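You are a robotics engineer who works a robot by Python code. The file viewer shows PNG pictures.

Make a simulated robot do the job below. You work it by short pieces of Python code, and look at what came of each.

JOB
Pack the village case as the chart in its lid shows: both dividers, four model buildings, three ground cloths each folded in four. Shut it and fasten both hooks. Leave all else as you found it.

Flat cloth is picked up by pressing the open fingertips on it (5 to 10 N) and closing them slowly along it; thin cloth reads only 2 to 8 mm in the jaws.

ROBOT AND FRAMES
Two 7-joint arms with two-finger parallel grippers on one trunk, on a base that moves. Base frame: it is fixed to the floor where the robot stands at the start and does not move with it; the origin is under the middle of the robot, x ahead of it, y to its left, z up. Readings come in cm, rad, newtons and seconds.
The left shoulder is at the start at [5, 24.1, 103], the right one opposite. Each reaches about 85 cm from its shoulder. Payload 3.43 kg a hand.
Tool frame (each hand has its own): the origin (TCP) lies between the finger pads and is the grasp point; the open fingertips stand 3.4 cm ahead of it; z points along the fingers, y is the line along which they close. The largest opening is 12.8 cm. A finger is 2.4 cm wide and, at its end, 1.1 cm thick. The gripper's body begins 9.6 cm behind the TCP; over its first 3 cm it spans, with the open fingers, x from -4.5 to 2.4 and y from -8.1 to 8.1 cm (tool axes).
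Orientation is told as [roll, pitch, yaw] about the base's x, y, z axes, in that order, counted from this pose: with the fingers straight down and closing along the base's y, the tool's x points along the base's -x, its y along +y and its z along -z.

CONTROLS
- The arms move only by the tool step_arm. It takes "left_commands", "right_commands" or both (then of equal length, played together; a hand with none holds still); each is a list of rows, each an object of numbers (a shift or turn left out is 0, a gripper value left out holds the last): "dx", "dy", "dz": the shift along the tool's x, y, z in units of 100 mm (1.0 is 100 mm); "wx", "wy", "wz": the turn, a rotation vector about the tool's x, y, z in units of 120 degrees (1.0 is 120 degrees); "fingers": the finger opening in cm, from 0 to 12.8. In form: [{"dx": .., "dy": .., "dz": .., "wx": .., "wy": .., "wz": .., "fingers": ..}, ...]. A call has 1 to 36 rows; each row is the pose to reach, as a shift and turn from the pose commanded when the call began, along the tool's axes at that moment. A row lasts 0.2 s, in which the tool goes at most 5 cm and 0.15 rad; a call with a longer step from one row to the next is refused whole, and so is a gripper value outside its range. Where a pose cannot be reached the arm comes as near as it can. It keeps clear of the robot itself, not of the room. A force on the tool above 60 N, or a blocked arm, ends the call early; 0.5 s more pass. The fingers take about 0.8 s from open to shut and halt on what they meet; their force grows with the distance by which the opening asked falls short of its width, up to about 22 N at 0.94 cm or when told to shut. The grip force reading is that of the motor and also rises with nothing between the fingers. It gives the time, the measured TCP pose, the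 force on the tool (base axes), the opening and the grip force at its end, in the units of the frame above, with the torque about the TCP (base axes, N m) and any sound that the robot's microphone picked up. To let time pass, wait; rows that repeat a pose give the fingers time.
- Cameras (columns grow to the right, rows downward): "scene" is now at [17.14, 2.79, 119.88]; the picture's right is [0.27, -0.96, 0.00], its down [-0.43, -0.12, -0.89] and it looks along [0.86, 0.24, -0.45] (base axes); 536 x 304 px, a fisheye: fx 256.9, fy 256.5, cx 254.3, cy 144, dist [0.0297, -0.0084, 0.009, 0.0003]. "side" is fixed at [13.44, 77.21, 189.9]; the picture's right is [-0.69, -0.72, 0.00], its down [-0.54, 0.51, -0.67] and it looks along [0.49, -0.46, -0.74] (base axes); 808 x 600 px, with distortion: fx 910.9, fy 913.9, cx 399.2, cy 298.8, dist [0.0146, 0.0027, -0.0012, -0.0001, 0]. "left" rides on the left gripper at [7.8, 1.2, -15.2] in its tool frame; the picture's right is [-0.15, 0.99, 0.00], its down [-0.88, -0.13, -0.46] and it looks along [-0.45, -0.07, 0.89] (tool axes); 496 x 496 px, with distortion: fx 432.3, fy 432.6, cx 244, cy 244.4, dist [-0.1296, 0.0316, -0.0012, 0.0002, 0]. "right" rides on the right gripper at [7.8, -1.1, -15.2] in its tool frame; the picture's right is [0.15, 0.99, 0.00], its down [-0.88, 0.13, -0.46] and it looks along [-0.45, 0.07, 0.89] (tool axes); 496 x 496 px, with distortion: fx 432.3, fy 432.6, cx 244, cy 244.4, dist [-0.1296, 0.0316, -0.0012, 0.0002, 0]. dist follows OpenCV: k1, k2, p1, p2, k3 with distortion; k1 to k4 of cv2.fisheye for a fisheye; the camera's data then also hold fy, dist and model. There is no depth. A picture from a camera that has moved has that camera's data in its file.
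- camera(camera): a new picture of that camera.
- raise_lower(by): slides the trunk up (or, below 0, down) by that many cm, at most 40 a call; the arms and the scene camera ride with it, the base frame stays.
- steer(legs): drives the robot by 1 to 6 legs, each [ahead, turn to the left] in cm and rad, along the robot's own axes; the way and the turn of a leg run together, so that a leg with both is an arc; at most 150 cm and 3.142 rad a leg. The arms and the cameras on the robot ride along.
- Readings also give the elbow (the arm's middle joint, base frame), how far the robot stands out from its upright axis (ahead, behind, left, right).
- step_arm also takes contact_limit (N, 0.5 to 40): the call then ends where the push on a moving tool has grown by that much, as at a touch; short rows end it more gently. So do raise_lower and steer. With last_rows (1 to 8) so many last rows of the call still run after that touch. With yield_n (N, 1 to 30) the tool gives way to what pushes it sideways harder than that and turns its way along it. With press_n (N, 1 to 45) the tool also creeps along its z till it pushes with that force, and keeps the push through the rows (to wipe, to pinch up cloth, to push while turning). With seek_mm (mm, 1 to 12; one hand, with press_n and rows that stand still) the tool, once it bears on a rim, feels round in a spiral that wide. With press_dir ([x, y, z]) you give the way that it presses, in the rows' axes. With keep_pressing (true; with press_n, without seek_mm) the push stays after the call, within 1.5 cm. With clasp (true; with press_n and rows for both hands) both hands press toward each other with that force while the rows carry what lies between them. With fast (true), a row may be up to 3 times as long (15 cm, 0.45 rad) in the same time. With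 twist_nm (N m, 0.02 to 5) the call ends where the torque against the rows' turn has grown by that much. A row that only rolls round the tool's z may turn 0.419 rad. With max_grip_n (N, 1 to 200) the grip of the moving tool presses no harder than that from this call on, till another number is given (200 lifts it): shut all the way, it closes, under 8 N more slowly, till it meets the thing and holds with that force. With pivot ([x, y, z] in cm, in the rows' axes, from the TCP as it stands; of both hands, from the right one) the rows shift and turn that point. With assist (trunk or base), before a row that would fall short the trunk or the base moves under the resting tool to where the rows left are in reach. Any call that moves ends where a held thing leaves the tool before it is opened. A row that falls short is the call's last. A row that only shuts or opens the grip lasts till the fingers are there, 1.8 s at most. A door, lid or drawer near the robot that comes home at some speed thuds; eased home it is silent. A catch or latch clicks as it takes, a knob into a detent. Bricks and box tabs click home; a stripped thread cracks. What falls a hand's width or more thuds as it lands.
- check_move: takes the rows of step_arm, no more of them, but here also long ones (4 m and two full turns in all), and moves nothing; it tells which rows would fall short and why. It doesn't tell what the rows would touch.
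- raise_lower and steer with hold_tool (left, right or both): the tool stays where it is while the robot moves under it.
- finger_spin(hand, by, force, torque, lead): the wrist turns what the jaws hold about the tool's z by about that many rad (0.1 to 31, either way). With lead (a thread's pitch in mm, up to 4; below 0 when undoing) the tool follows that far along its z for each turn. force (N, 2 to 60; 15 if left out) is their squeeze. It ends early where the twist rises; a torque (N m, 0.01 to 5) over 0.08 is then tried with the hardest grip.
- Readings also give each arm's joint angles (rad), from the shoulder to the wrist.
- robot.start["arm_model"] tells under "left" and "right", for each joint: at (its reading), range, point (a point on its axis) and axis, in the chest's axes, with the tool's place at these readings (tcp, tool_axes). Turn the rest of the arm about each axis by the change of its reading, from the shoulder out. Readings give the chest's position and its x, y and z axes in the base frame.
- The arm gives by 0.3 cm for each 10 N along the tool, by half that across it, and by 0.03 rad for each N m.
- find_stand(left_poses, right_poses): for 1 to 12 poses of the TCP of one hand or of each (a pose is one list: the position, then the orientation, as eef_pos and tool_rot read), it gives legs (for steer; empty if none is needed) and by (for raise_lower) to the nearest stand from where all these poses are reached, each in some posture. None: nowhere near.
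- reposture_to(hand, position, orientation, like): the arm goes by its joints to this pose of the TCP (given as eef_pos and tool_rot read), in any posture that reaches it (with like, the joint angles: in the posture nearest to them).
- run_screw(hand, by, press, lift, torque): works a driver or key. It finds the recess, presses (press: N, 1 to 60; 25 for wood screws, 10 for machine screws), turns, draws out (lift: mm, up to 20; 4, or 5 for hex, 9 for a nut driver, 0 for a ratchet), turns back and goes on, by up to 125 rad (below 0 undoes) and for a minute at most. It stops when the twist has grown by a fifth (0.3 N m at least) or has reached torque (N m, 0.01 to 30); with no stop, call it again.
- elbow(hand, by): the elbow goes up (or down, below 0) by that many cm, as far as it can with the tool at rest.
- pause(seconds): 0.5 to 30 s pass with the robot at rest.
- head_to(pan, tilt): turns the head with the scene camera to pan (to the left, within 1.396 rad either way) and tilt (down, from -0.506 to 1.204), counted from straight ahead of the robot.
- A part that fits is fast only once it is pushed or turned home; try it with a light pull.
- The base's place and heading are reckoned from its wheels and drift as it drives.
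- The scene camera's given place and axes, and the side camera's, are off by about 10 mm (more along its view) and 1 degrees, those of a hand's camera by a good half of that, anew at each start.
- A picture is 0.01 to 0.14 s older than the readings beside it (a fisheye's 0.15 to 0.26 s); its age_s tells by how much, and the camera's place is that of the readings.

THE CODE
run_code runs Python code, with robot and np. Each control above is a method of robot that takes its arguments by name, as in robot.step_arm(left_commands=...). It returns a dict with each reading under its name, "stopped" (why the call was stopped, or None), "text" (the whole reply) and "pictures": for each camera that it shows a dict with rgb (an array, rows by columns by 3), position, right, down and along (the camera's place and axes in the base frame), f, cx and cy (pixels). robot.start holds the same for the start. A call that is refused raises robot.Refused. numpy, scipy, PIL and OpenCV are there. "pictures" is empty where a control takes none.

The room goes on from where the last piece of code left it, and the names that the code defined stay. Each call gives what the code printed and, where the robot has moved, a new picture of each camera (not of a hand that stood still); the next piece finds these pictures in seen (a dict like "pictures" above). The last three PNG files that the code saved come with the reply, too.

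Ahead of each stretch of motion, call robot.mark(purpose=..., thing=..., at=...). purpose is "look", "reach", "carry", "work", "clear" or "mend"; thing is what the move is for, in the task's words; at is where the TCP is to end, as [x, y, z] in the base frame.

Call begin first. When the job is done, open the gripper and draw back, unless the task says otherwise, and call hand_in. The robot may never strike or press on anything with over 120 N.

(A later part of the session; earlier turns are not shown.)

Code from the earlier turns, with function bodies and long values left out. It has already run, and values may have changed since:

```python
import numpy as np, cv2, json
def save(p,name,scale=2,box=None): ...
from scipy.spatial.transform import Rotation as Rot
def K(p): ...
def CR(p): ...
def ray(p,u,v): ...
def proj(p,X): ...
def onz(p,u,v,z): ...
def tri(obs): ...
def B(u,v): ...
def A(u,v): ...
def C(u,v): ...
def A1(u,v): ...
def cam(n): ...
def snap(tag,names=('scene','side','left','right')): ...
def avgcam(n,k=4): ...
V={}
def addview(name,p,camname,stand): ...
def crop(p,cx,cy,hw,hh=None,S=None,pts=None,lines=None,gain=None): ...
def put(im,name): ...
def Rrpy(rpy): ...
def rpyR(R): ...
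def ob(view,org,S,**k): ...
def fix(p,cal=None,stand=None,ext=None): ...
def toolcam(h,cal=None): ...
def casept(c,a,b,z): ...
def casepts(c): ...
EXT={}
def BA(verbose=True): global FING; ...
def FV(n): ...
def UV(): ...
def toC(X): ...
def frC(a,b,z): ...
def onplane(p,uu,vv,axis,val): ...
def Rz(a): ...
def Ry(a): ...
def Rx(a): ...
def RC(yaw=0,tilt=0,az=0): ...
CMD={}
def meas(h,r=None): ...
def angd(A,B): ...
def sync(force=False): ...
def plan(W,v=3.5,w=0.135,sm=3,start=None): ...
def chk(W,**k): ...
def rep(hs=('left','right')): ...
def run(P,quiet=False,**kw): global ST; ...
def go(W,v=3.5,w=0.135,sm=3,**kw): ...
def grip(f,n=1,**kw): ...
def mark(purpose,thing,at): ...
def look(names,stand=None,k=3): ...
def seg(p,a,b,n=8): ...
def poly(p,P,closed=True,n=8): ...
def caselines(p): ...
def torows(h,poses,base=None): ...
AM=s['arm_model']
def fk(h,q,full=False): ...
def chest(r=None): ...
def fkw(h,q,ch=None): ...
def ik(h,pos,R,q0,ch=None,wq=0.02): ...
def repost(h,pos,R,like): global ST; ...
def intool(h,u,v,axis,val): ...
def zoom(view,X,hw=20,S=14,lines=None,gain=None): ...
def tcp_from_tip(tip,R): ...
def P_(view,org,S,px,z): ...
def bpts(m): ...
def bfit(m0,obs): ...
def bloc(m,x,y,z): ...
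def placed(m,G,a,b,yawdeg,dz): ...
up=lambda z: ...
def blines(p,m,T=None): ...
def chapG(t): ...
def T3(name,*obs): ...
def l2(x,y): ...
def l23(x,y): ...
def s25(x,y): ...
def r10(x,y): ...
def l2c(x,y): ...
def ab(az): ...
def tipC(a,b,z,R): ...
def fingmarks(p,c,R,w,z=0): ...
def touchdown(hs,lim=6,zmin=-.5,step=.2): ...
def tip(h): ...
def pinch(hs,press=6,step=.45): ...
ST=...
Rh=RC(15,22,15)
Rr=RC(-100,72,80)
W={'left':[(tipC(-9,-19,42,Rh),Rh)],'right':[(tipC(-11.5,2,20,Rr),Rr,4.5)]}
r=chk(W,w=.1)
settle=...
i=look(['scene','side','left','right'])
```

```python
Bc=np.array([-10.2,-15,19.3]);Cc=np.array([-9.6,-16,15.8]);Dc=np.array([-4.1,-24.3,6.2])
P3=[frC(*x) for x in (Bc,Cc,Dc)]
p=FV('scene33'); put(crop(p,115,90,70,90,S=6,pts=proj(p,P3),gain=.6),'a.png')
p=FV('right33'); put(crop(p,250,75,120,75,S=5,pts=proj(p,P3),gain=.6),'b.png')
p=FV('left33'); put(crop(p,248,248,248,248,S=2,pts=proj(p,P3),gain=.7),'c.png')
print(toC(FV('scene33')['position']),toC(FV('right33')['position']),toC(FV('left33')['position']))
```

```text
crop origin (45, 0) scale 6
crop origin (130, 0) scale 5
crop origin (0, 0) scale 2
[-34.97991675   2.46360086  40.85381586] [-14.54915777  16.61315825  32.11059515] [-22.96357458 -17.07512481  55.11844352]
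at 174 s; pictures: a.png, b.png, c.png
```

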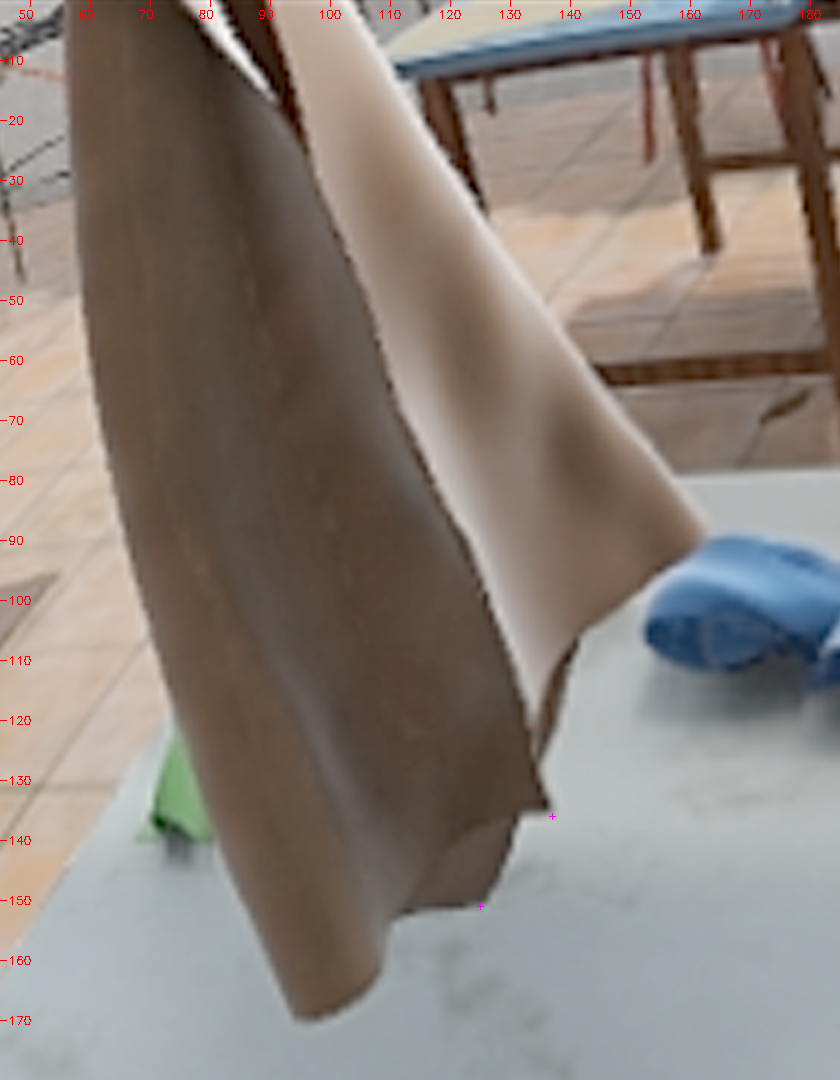

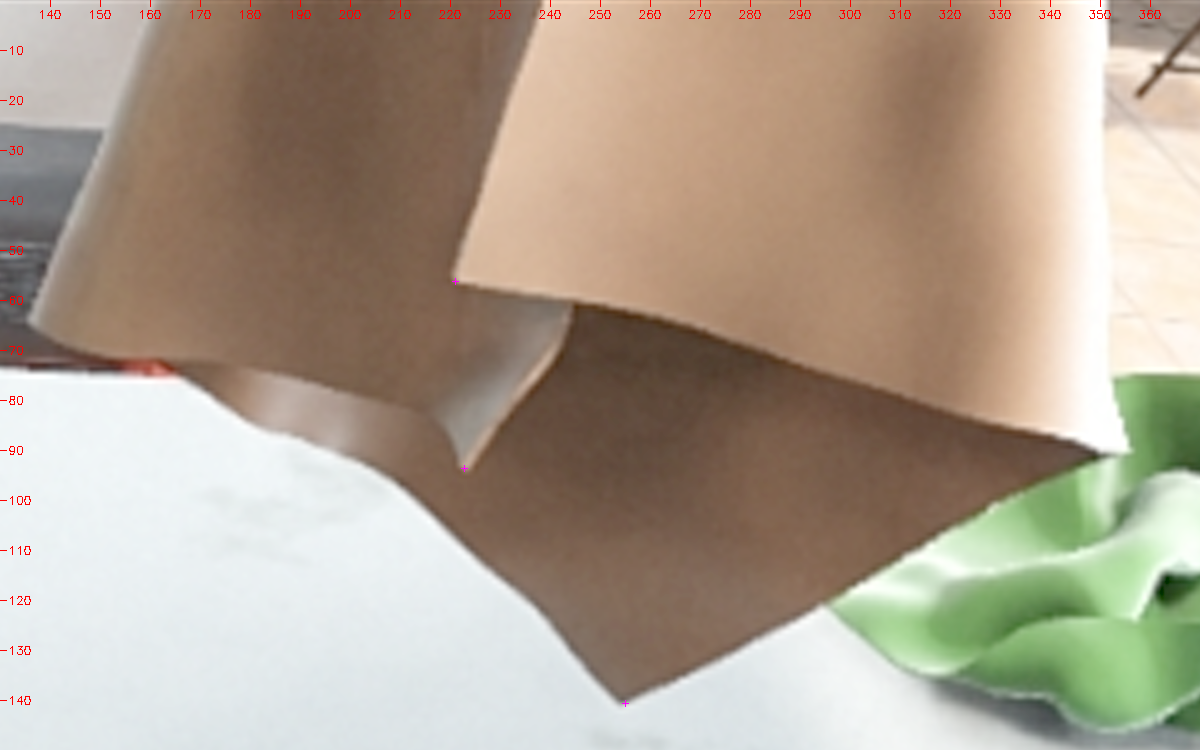

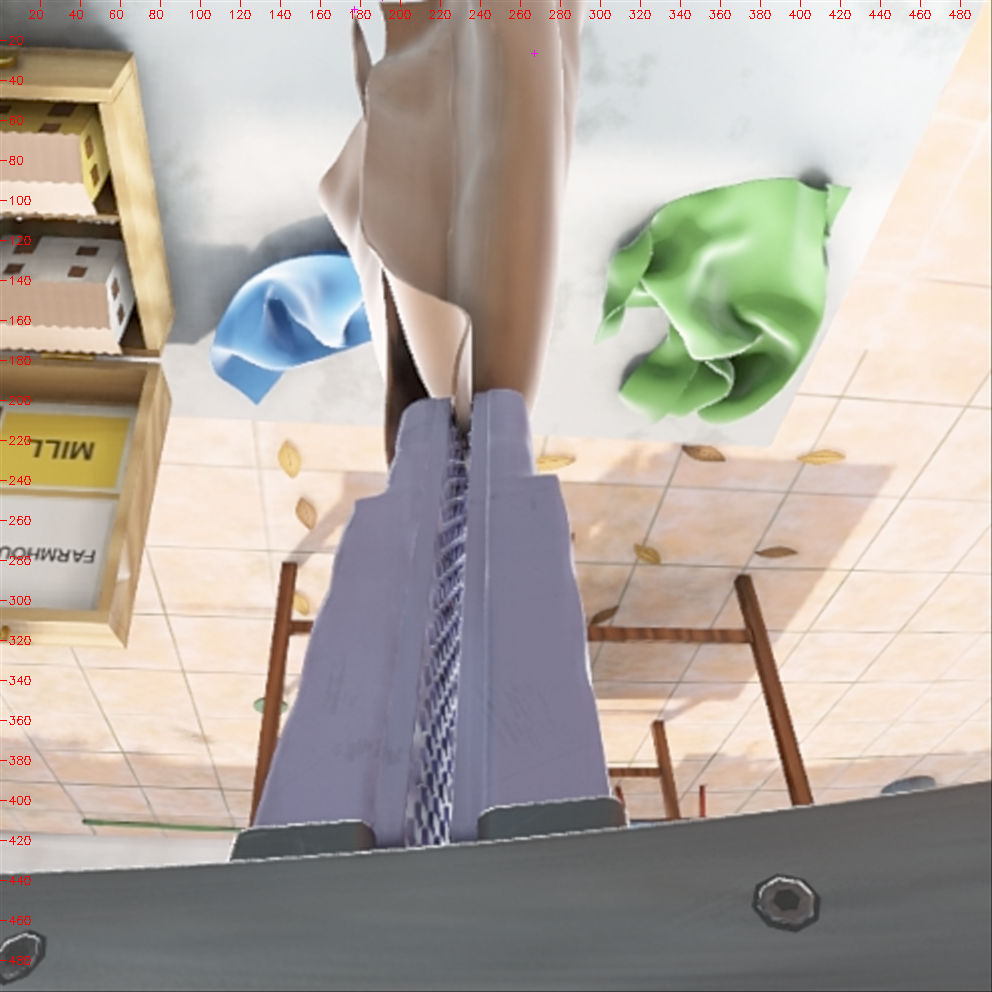

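```python
Ff=T3('far fold',('scene33',163,90),('right33',356,90),('left33',160,95))
Bc=T3('B',('scene33',134,122),('right33',221,56),('left33',177,5))
# B's bottom edge and free edge on vertical planes through the left camera
pl=FV('left33');pr=FV('right33');ps=FV('scene33')
def curve2(p1,c1,p2,c2,n=60):
    c2=np.array(c2,float); t=np.linspace(0,len(c2)-1,n); C2=np.c_[np.interp(t,range(len(c2)),c2[:,0]),np.interp(t,range(len(c2)),c2[:,1])]
    out=[]
    for u,v in c1:
        r=[tri([(p1,u,v),(p2,x,y)]) for x,y in C2]; k=int(np.argmin([x[1].sum() for x in r])); out.append(np.r_[toC(r[k][0]),r[k][1].sum()])
    return np.array(out).round(2)
print(curve2(pr,[(221,56),(244,60),(270,66),(300,76),(330,85)],ps,[(134,122),(137,113),(141,107),(152,98),(163,90)]))
print(AM['left']['range'])
ql=ST['left_joint angles'];qr=ST['right_joint angles']
for R in [RC(55,22,55),RC(55,22,30),RC(55,22,15),RC(65,22,40)]:
    q,e=ik('left',tipC(-8,-17,40,R),R,np.array(ql)); print(q.round(2),round(e,2))
for az in (45,55,65):
  for tl in (80,90):
    R=RC(az-180,tl,az); q,e=ik('right',tipC(-4.5,-15,19.5,R),R,np.array(qr)); print(az,tl,q.round(2),round(e,2),[toC(x).round(0) for x in fkw('right',q)[2][3::2]])
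```

```text
far fold [ -0.4 -13.6  17.9] [0.4  0.92 0.68]
B [-10.2 -15.   19.3] [0.09 0.05 0.06]
[[-10.21 -14.93  19.35   0.02]
 [ -8.35 -15.47  18.94   0.04]
 [ -6.2  -15.67  18.58   0.02]
 [ -3.83 -14.97  18.27   0.  ]
 [ -1.71 -13.68  18.33   0.  ]]
[[-1.15192, 2.96706], [-0.40143, 2.56563], [-2.56563, 2.56563], [0.03491, 2.51327], [-2.86234, 2.86234], [-2.00713, 2.00713], [-3.00197, 3.00197]]
[ 2.78  0.3  -2.15  1.29  2.26 -1.9   1.64] 0.0
[ 2.84  0.43 -2.13  1.43  2.25 -1.77  1.71] 0.0
[ 2.86  0.51 -2.12  1.49  2.26 -1.71  1.73] 0.0
[ 2.84  0.36 -2.17  1.39  2.28 -1.8   1.85] 0.0
45 80 [ 1.89  0.16 -1.94  2.14  0.09 -1.07 -1.18] 0.0 [array([-17.,  30.,  36.]), array([-23.,   4.,  24.])]
45 90 [ 1.57  0.22 -1.85  2.12 -0.26 -1.14 -1.31] 0.0 [array([-16.,  32.,  27.]), array([-24.,   4.,  19.])]
55 80 [ 1.92  0.27 -2.    2.11 -0.08 -0.77 -1.11] 0.0 [array([-18.,  34.,  37.]), array([-20.,   7.,  24.])]
55 90 [ 1.61  0.34 -1.88  2.09 -0.37 -0.83 -1.2 ] 0.0 [array([-17.,  36.,  28.]), array([-20.,   7.,  19.])]
65 80 [ 1.89  0.36 -2.01  2.03 -0.31 -0.47 -0.99] 0.0 [array([-18.,  37.,  36.]), array([-16.,   9.,  24.])]
65 90 [ 1.58  0.43 -1.84  2.01 -0.58 -0.51 -1.05] 0.0 [array([-17.,  39.,  27.]), array([-16.,   9.,  19.])]
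at 174 s; pictures: none, as the robot has not moved
```

```python
RL=RC(55,22,45); RR=RC(57-180,88,57)
Bp=np.array([-3.35,-13.2,19.3]); d=ab(57)
pre=np.r_[Bp[:2]-7*d,21.5]
W={'left':[(tipC(-5,-17,42,RL),RL,None)],'right':[(tipC(*pre,RR),RR,3.0)]}
r=chk(W,v=1.5,w=.06,sm=5)
if 'short' not in r['text']:
    mark('reach','brown ground cloth, second corner',W['right'][0][0])
    go(W,v=1.5,w=.06,sm=5); settle()
    i=look(['scene','left','right'])
    save(V['scene%d'%i],'a.png',2); save(V['left%d'%i],'b.png',2); save(V['right%d'%i],'c.png',2)
```

```text
16 rows: every row is in reach
t 177.9 stopped: None []
left C [ -5.84 -16.17  44.65] rpy [ -3.9 -21.7  55.9] F [0.5, 0.9, -1.8] w 0.32 g 3.6 q [2.744, 0.269, -2.162, 1.154, 2.225, -1.883, 1.566] elb [-33. -28.  54.]
right C [-9.02 -4.51 21.3 ] rpy [   2.7   87.7 -120.3] F [0.6, -0.1, 0.8] w 2.92 g 0.1 q [2.032, 0.496, -2.215, 2.335, -0.503, -0.838, -0.815] elb [-21.  41.  38.]
settled after 3
views 34
at 179 s; pictures: scene, right, left, side, a.png, b.png, c.png
```

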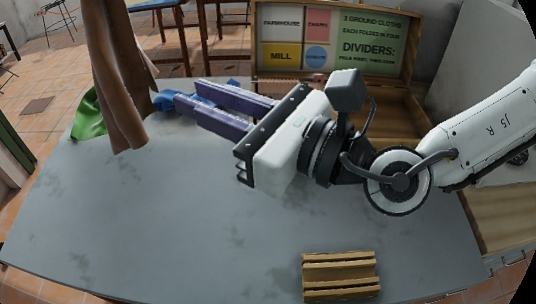

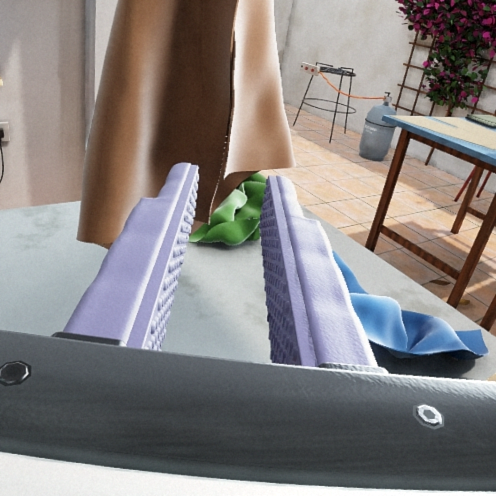

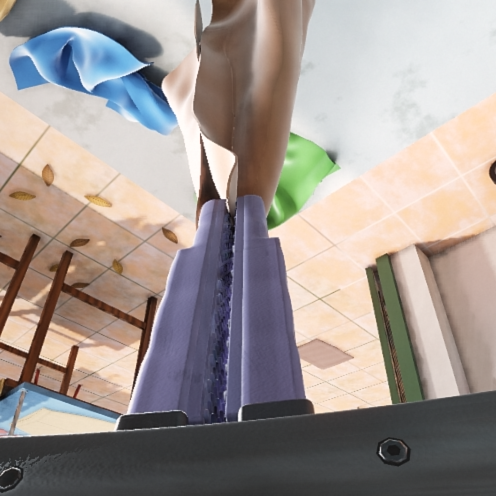

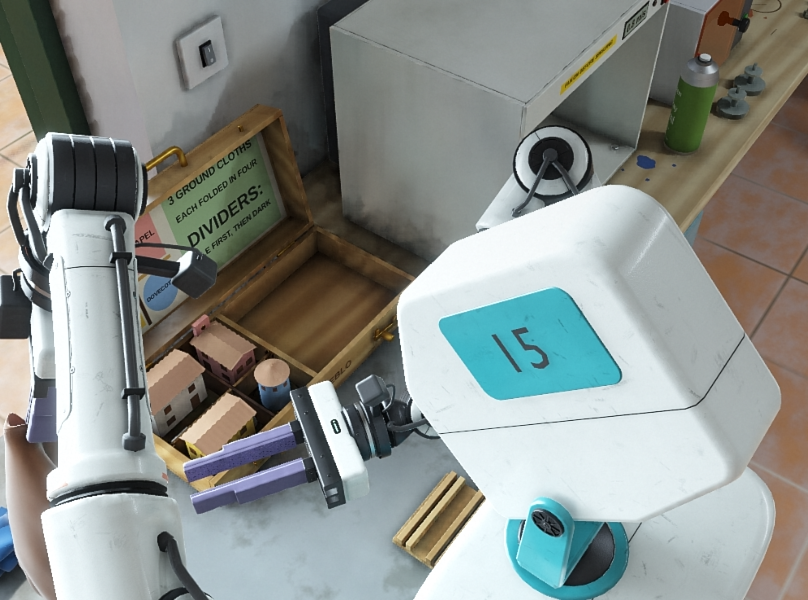

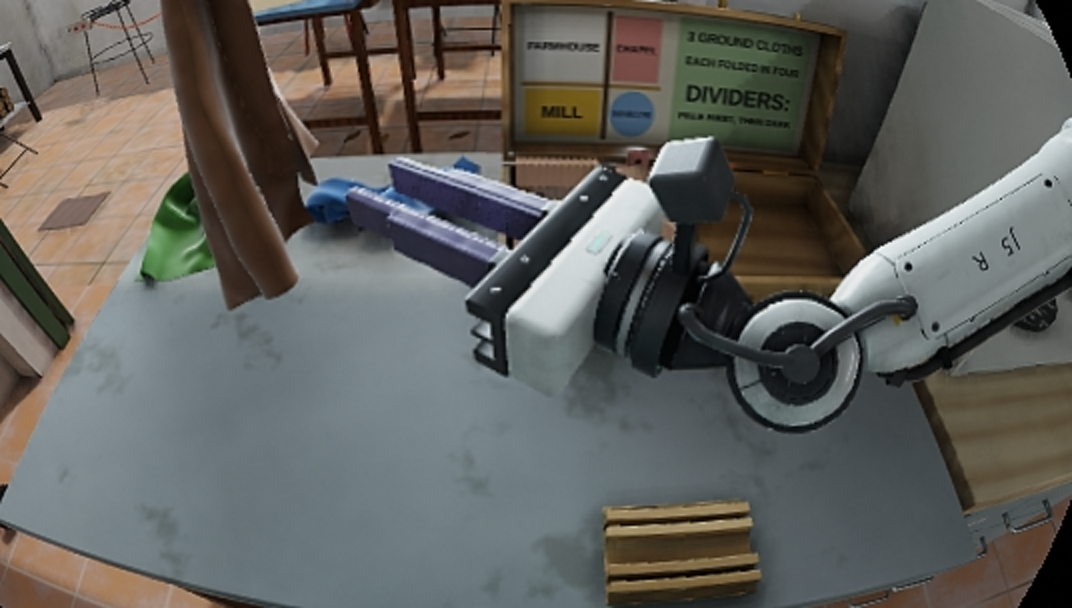

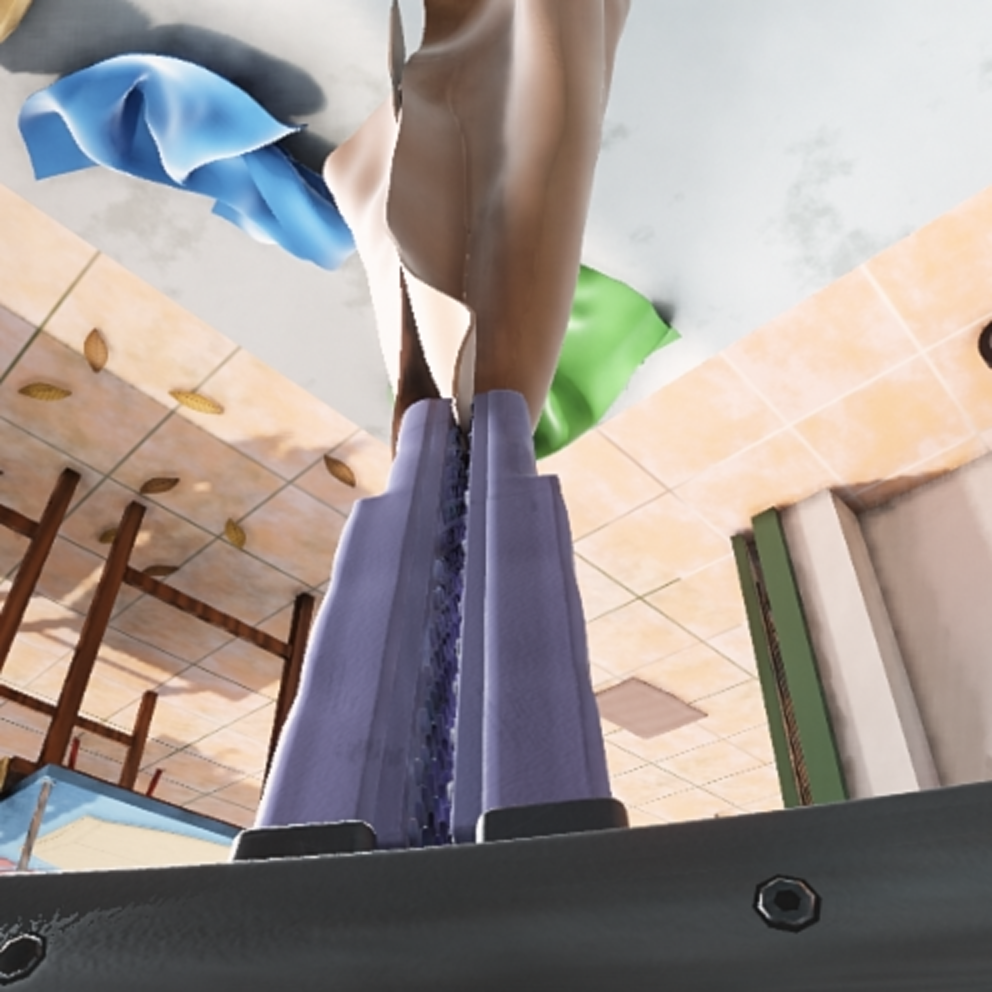

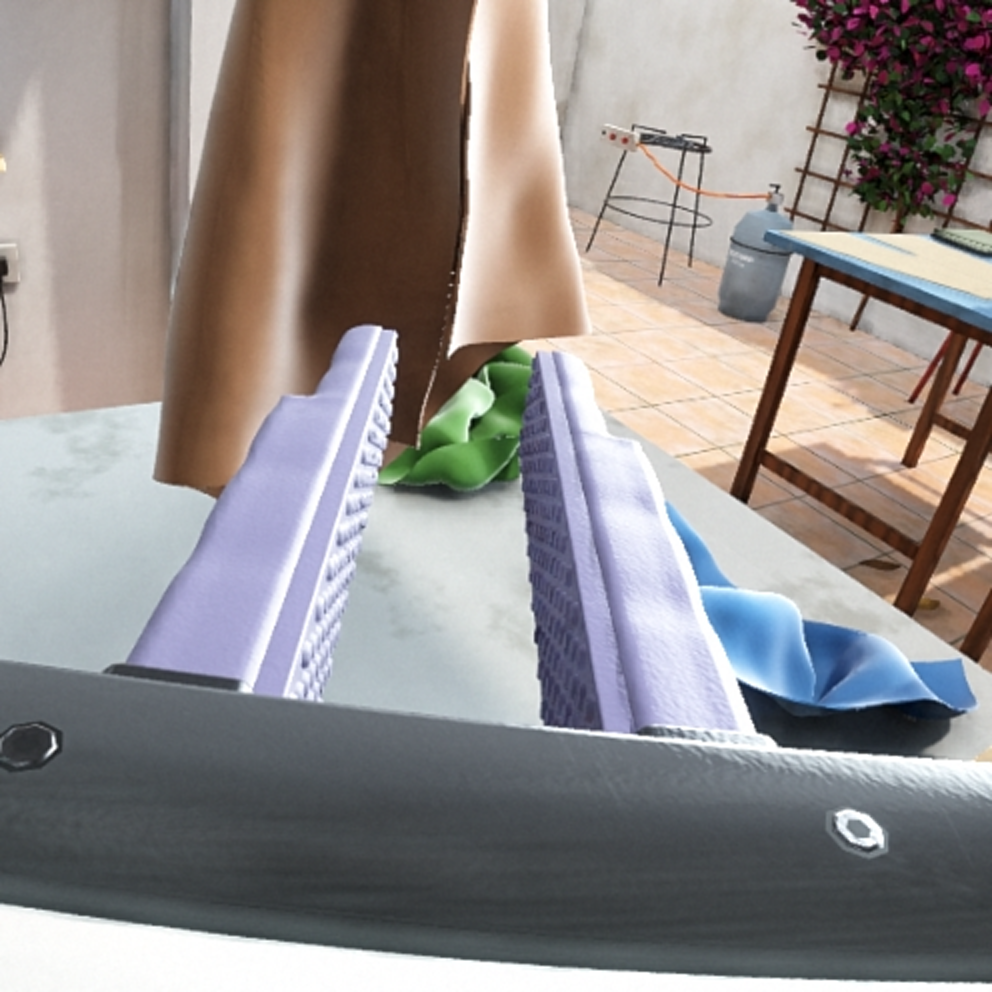

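```python
put(crop(FV('right34'),225,160,60,80,S=7,gain=.6),'a.png')
put(crop(FV('scene34'),145,80,35,45,S=12,gain=.6),'b.png')
put(crop(FV('left34'),210,50,50,50,S=8,gain=.8),'c.png')
```

```text
crop origin (165, 80) scale 7
crop origin (110, 35) scale 12
crop origin (160, 0) scale 8
at 179 s; pictures: a.png, b.png, c.png
```

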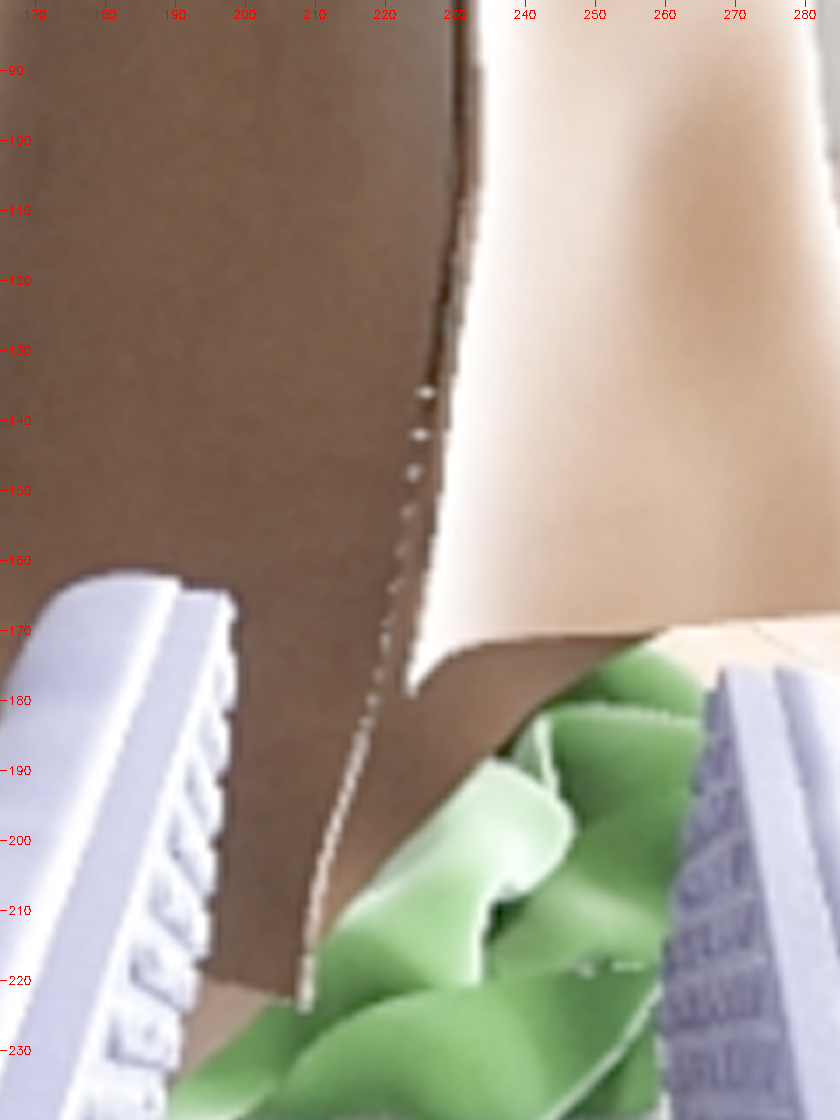

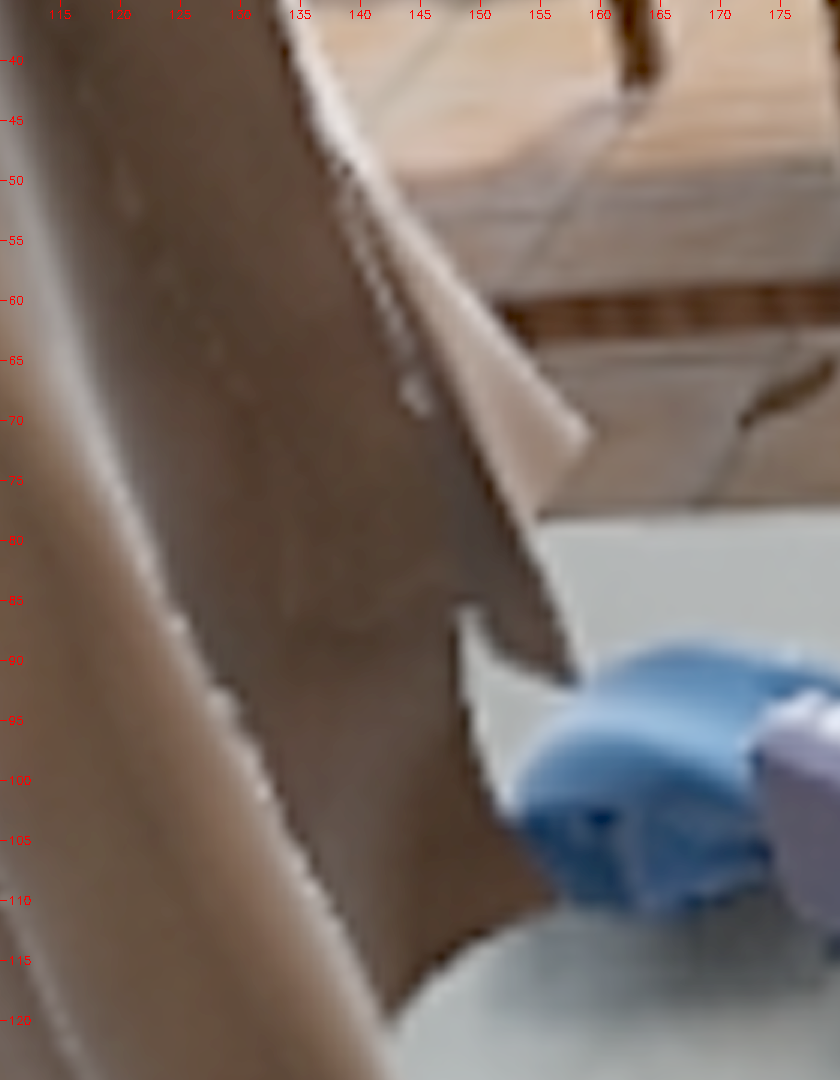

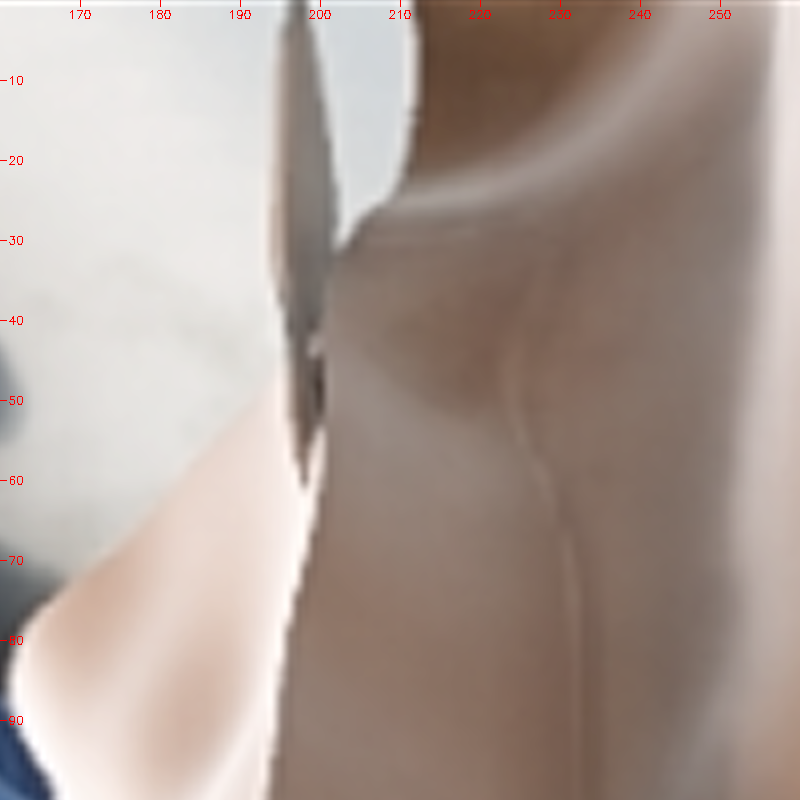

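```python
pl=FV('left34');pr=FV('right34');ps=FV('scene34')
P,R=meas('right')
def tl(c): return (R.T@(frC(*c[:3])-P)-[0,0,3.4]).round(2)
Bc=T3('B',('scene34',158.3,92.3),('right34',223.7,179)); print(tl(Bc), proj(pl,frC(*Bc)))
Cc=T3('C',('scene34',157,111),('right34',208.5,224)); print(tl(Cc), proj(pl,frC(*Cc)))
print('B edge')
for c in curve2(pr,[(226.5,160),(228.5,140),(231,120),(232.5,100)],ps,[(158.3,92.3),(156,84),(153,78),(149,68),(145,58),(141,50),(137,44)]): print(c,tl(c))
print('C edge')
for c in curve2(pr,[(212,203),(217,185),(221,168),(223,155),(225.5,140)],ps,[(157,111),(152,103),(149.5,95),(148.3,87),(147.5,80),(145.5,70),(142,60),(139,52)]): print(c,tl(c))
print('near fold'); c=T3('nf',('scene34',142,146),('right34',78,240)); print(tl(c))
```

```text
B [ -3.9 -13.2  19.5] [0.03 0.03]
[-1.42 -0.41  6.77] [[198.90151968   0.44530709]]
C [ -3.8 -14.5  15.7] [0.05 0.05]
[-5.11 -1.04  8.04] [[213.02013558  -3.2859914 ]]
B edge
[-3.830e+00 -1.323e+01  2.069e+01  2.000e-02] [-0.21 -0.39  6.75]
[-3.730e+00 -1.345e+01  2.182e+01  2.000e-02] [ 0.93 -0.43  6.95]
[ -3.65 -13.63  22.94   0.06] [ 2.06 -0.45  7.1 ]
[-3.560e+00 -1.383e+01  2.407e+01  2.000e-02] [ 3.19 -0.49  7.27]
C edge
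[ -3.25 -15.18  16.91   0.06] [-3.91 -0.97  8.85]
[ -2.85 -15.43  18.11   0.04] [-2.69 -0.77  9.23]
[ -2.79 -15.29  19.36   0.06] [-1.45 -0.64  9.1 ]
[-2.910e+00 -1.509e+01  2.031e+01  2.000e-02] [-0.51 -0.63  8.83]
[-3.040e+00 -1.486e+01  2.135e+01  2.000e-02] [ 0.52 -0.62  8.52]
near fold
nf [-12.4 -13.9  16.4] [0.01 0.01]
[-4.6  -7.94  2.84]
at 179 s; pictures: none, as the robot has not moved
```

```python
P,R=CMD['right']
g1=P+R@np.array([.5,-.3,5.5]); g2=P+R@np.array([.5,-.3,9.2])
mark('reach','brown ground cloth, second corner',g2)
go({'right':[(g1,R,2.0,2.5),(g2,R,2.0,1.0)]})
i=look(['scene','left','right'])
put(crop(FV('right%d'%i),235,170,100,100,S=4,gain=.7),'a.png')
put(crop(FV('scene%d'%i),155,80,45,45,S=10,gain=.6),'b.png')
put(crop(FV('left%d'%i),210,50,70,50,S=6,gain=.8),'c.png')
```

```text
t 180.7 stopped: None []
right C [ -4.24 -12.38  21.46] rpy [   1.2   87.6 -121.7] F [0.4, -1.6, 0.6] w 1.91 g 0.2 q [1.976, 0.243, -2.122, 2.03, -0.41, -0.775, -0.773] elb [-18.  33.  38.]
views 35
crop origin (135, 70) scale 4
crop origin (110, 35) scale 10
crop origin (140, 0) scale 6
at 181 s; pictures: scene, right, side, a.png, b.png, c.png
```

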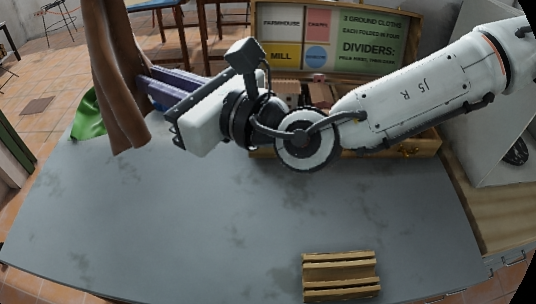

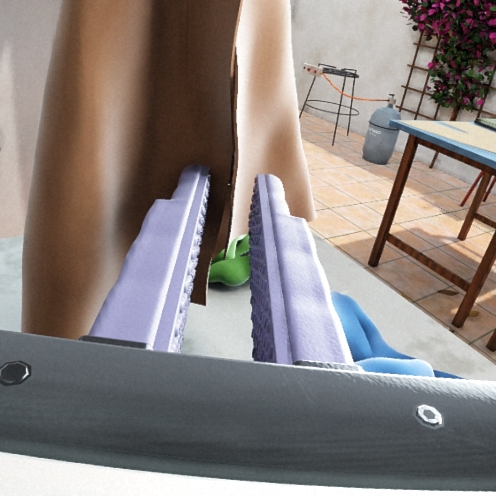

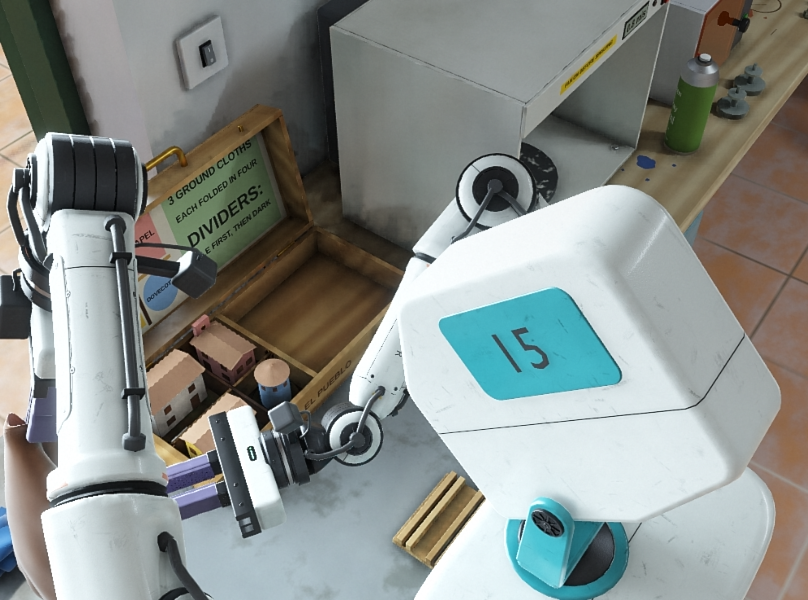

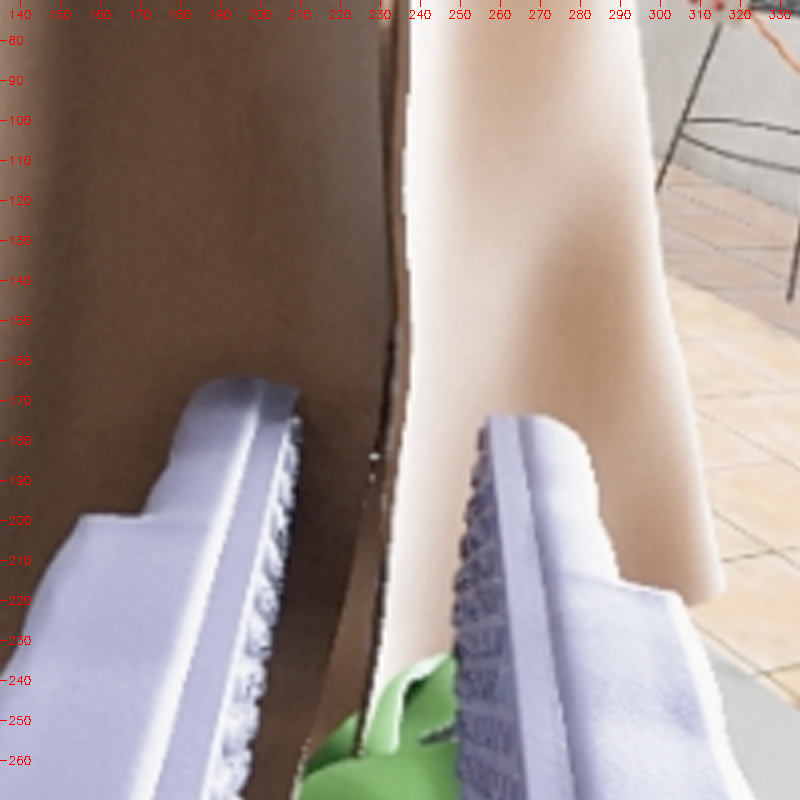

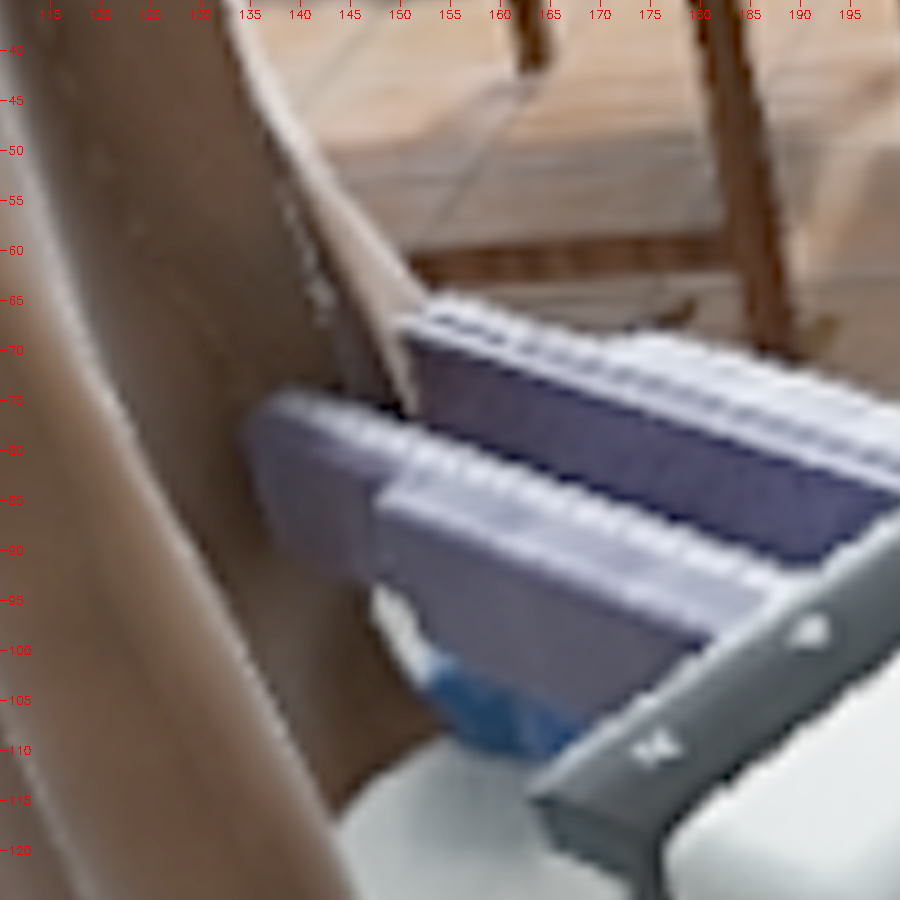

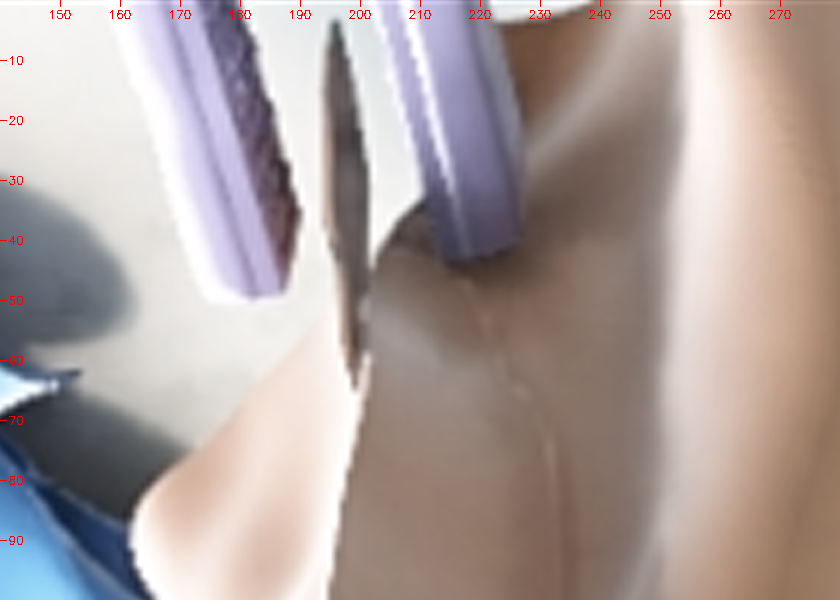

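```python
P,R=CMD['right']
mark('reach','brown ground cloth, second corner',P)
run({'right':[(P-.15*R[:,2],R,0)]*5})
i=look(['scene','left','right'])
put(crop(FV('right%d'%i),235,170,100,100,S=4,gain=.7),'a.png')
put(crop(FV('scene%d'%i),155,80,45,45,S=10,gain=.6),'b.png')
put(crop(FV('left%d'%i),210,50,70,50,S=6,gain=.8),'c.png')
print(tip('left'),tip('right'),np.linalg.norm(tip('left')-tip('right')))
```

```text
t 182.5 stopped: None []
right C [ -4.33 -12.25  21.48] rpy [   1.8   87.7 -121. ] F [1.1, -1.3, 0.1] w 0.22 g 22.1 q [1.977, 0.246, -2.124, 2.035, -0.41, -0.777, -0.775] elb [-18.  33.  38.]
views 36
crop origin (135, 70) scale 4
crop origin (110, 35) scale 10
crop origin (140, 0) scale 6
[ -4.94 -17.08  41.71] [ -2.49 -15.1   21.56] 20.39473951782665
at 183 s; pictures: scene, right, side, a.png, b.png, c.png
```

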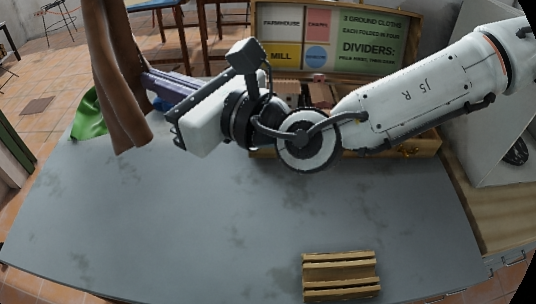

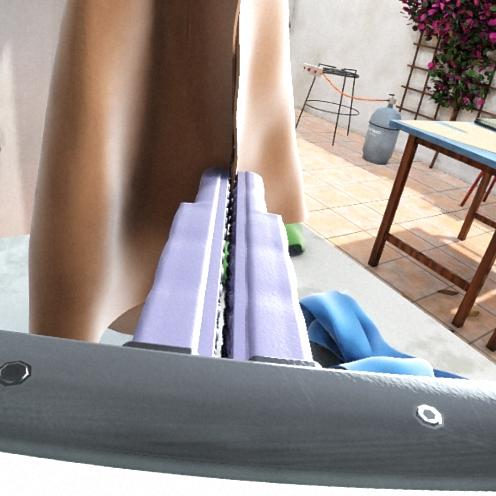

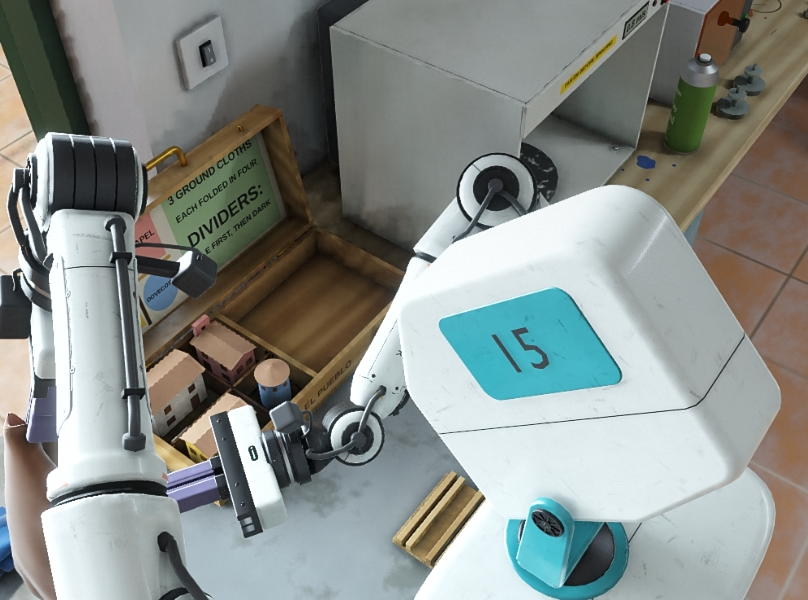

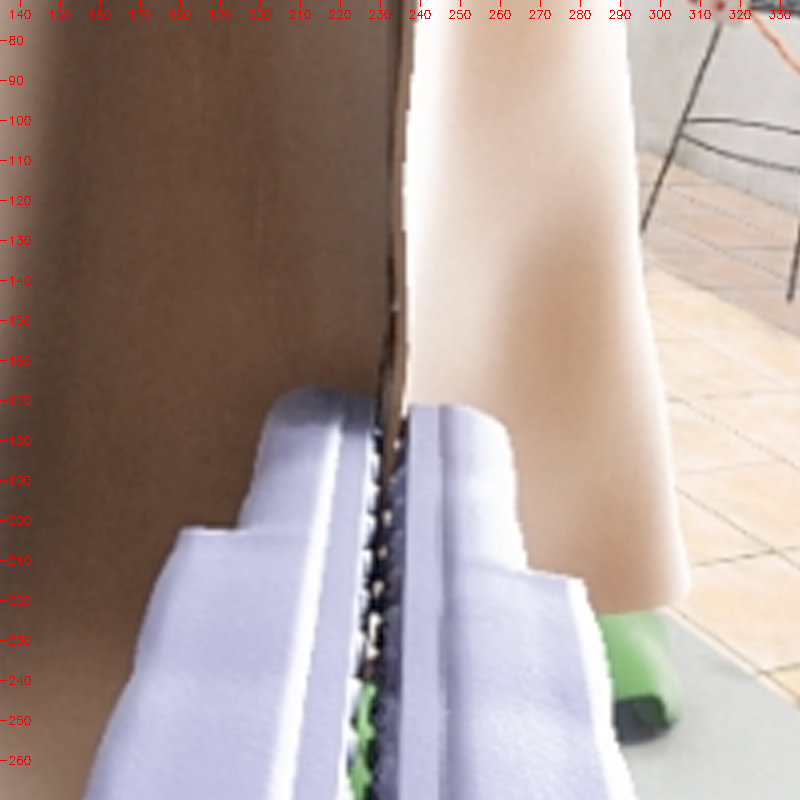

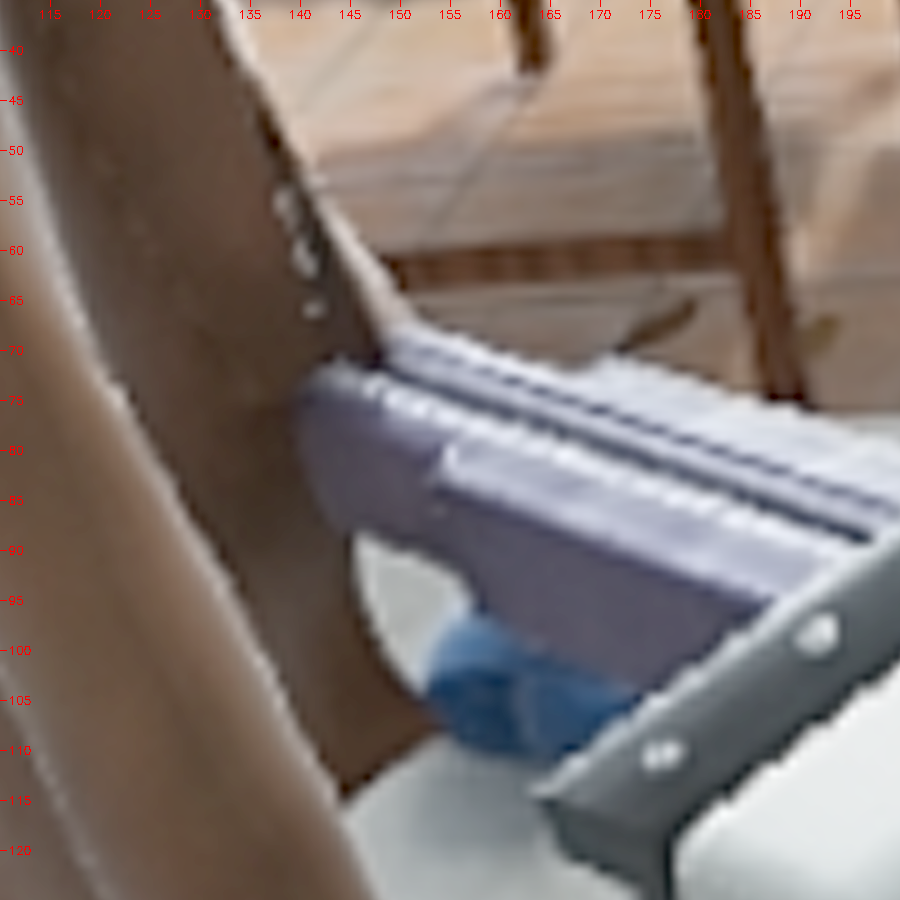

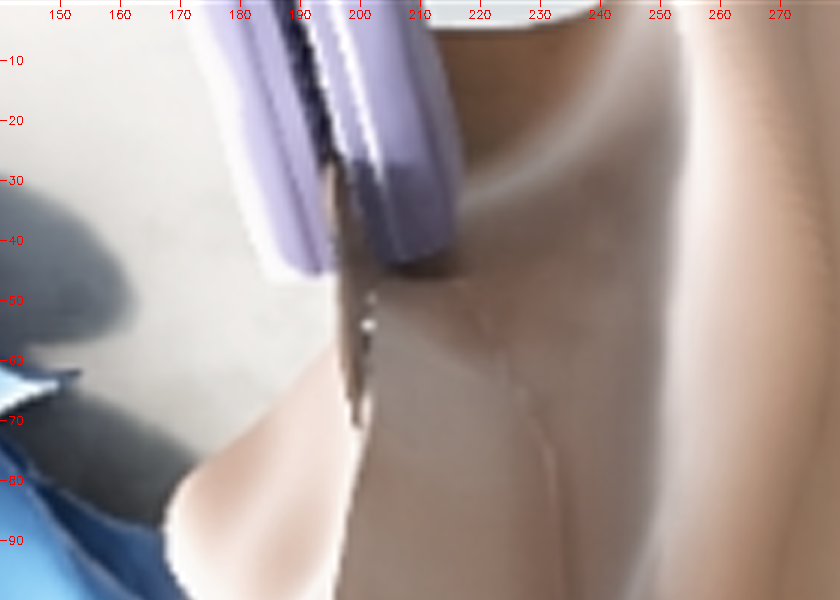

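```python
def slerp(R0,R1,f): return R0@Rot.from_rotvec(f*Rot.from_matrix(R0.T@R1).as_rotvec()).as_matrix()
def spreadW(tl1,tr1,RL1,RR1,RLmid=None,n=6,dmid=None):
    tl0,tr0=tip('left'),tip('right'); RL0,RR0=CMD['left'][1],CMD['right'][1]
    d0=tr0-tl0; d1=np.array(tr1,float)-tl1; W={'left':[],'right':[]}
    for k in range(1,n+1):
        f=k/n; l=tl0*(1-f)+np.array(tl1)*f; d=d0*(1-f)+d1*f
        L=np.linalg.norm(d0)*(1-f)+np.linalg.norm(d1)*f-1.5*np.sin(np.pi*f); d=d/np.linalg.norm(d)*L
        Rl=slerp(RL0,RL1,f) if RLmid is None else RLmid(f); Rr=slerp(RR0,RR1,f)
        W['left'].append((tipC(*l,Rl),Rl,None)); W['right'].append((tipC(*(l+d),Rr),Rr,None))
    return W
W=spreadW((-8,-28.5,33),(-8,-7.8,34),RC(-90,20,0),RC(-90,20,20),RLmid=lambda f:RC(55-145*f,22-2*f,45*(1-f)))
r=chk(W,v=2.5,w=.13)
q=np.array(ST['right_joint angles'])
for p,R,_ in W['right']:
    q,e=ik('right',p,R,q); print(q.round(2),round(e,2),[toC(x).round(0) for x in fkw('right',q)[2][3::2]])
q=np.array(ST['left_joint angles'])
for p,R,_ in W['left']:
    q,e=ik('left',p,R,q); print(q.round(2),round(e,2),[toC(x).round(0) for x in fkw('left',q)[2][3::2]])
```

```text
22 rows: every row is in reach
[ 2.25  0.24 -2.21  2.07 -0.22 -0.54 -0.79] 0.0 [array([-22.,  33.,  45.]), array([-17.,   9.,  28.])]
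[ 2.53  0.2  -2.31  2.05 -0.11 -0.22 -0.76] 0.0 [array([-28.,  32.,  51.]), array([-17.,  10.,  34.])]
[ 2.76  0.14 -2.37  1.94 -0.09  0.17 -0.71] 0.0 [array([-34.,  30.,  55.]), array([-16.,   9.,  42.])]
[ 2.88  0.05 -2.37  1.74 -0.11  0.57 -0.68] 0.0 [array([-37.,  27.,  57.]), array([-16.,   7.,  49.])]
[ 2.91 -0.09 -2.35  1.45 -0.14  0.96 -0.69] 0.0 [array([-38.,  23.,  57.]), array([-17.,   2.,  55.])]
[ 2.86 -0.28 -2.34  1.1  -0.18  1.34 -0.73] 0.0 [array([-37.,  17.,  55.]), array([-17.,  -5.,  59.])]
[ 2.74  0.41 -2.1   1.31  2.17 -1.85  1.21] 0.0 [array([-34., -32.,  53.]), array([-13., -13.,  65.])]
[ 2.73  0.54 -2.04  1.43  2.11 -1.82  0.83] 0.0 [array([-34., -35.,  52.]), array([-14., -16.,  64.])]
[ 2.71  0.67 -1.99  1.53  2.07 -1.81  0.43] 0.0 [array([-34., -39.,  50.]), array([-15., -19.,  62.])]
[ 2.68  0.78 -1.94  1.61  2.03 -1.81  0.02] 0.0 [array([-35., -42.,  47.]), array([-16., -22.,  61.])]
[ 2.65  0.89 -1.9   1.67  2.   -1.81 -0.41] 0.0 [array([-35., -44.,  45.]), array([-17., -25.,  60.])]
[ 2.62  1.   -1.87  1.71  1.98 -1.82 -0.86] 0.0 [array([-36., -46.,  43.]), array([-17., -29.,  58.])]
at 183 s; pictures: scene, side
```

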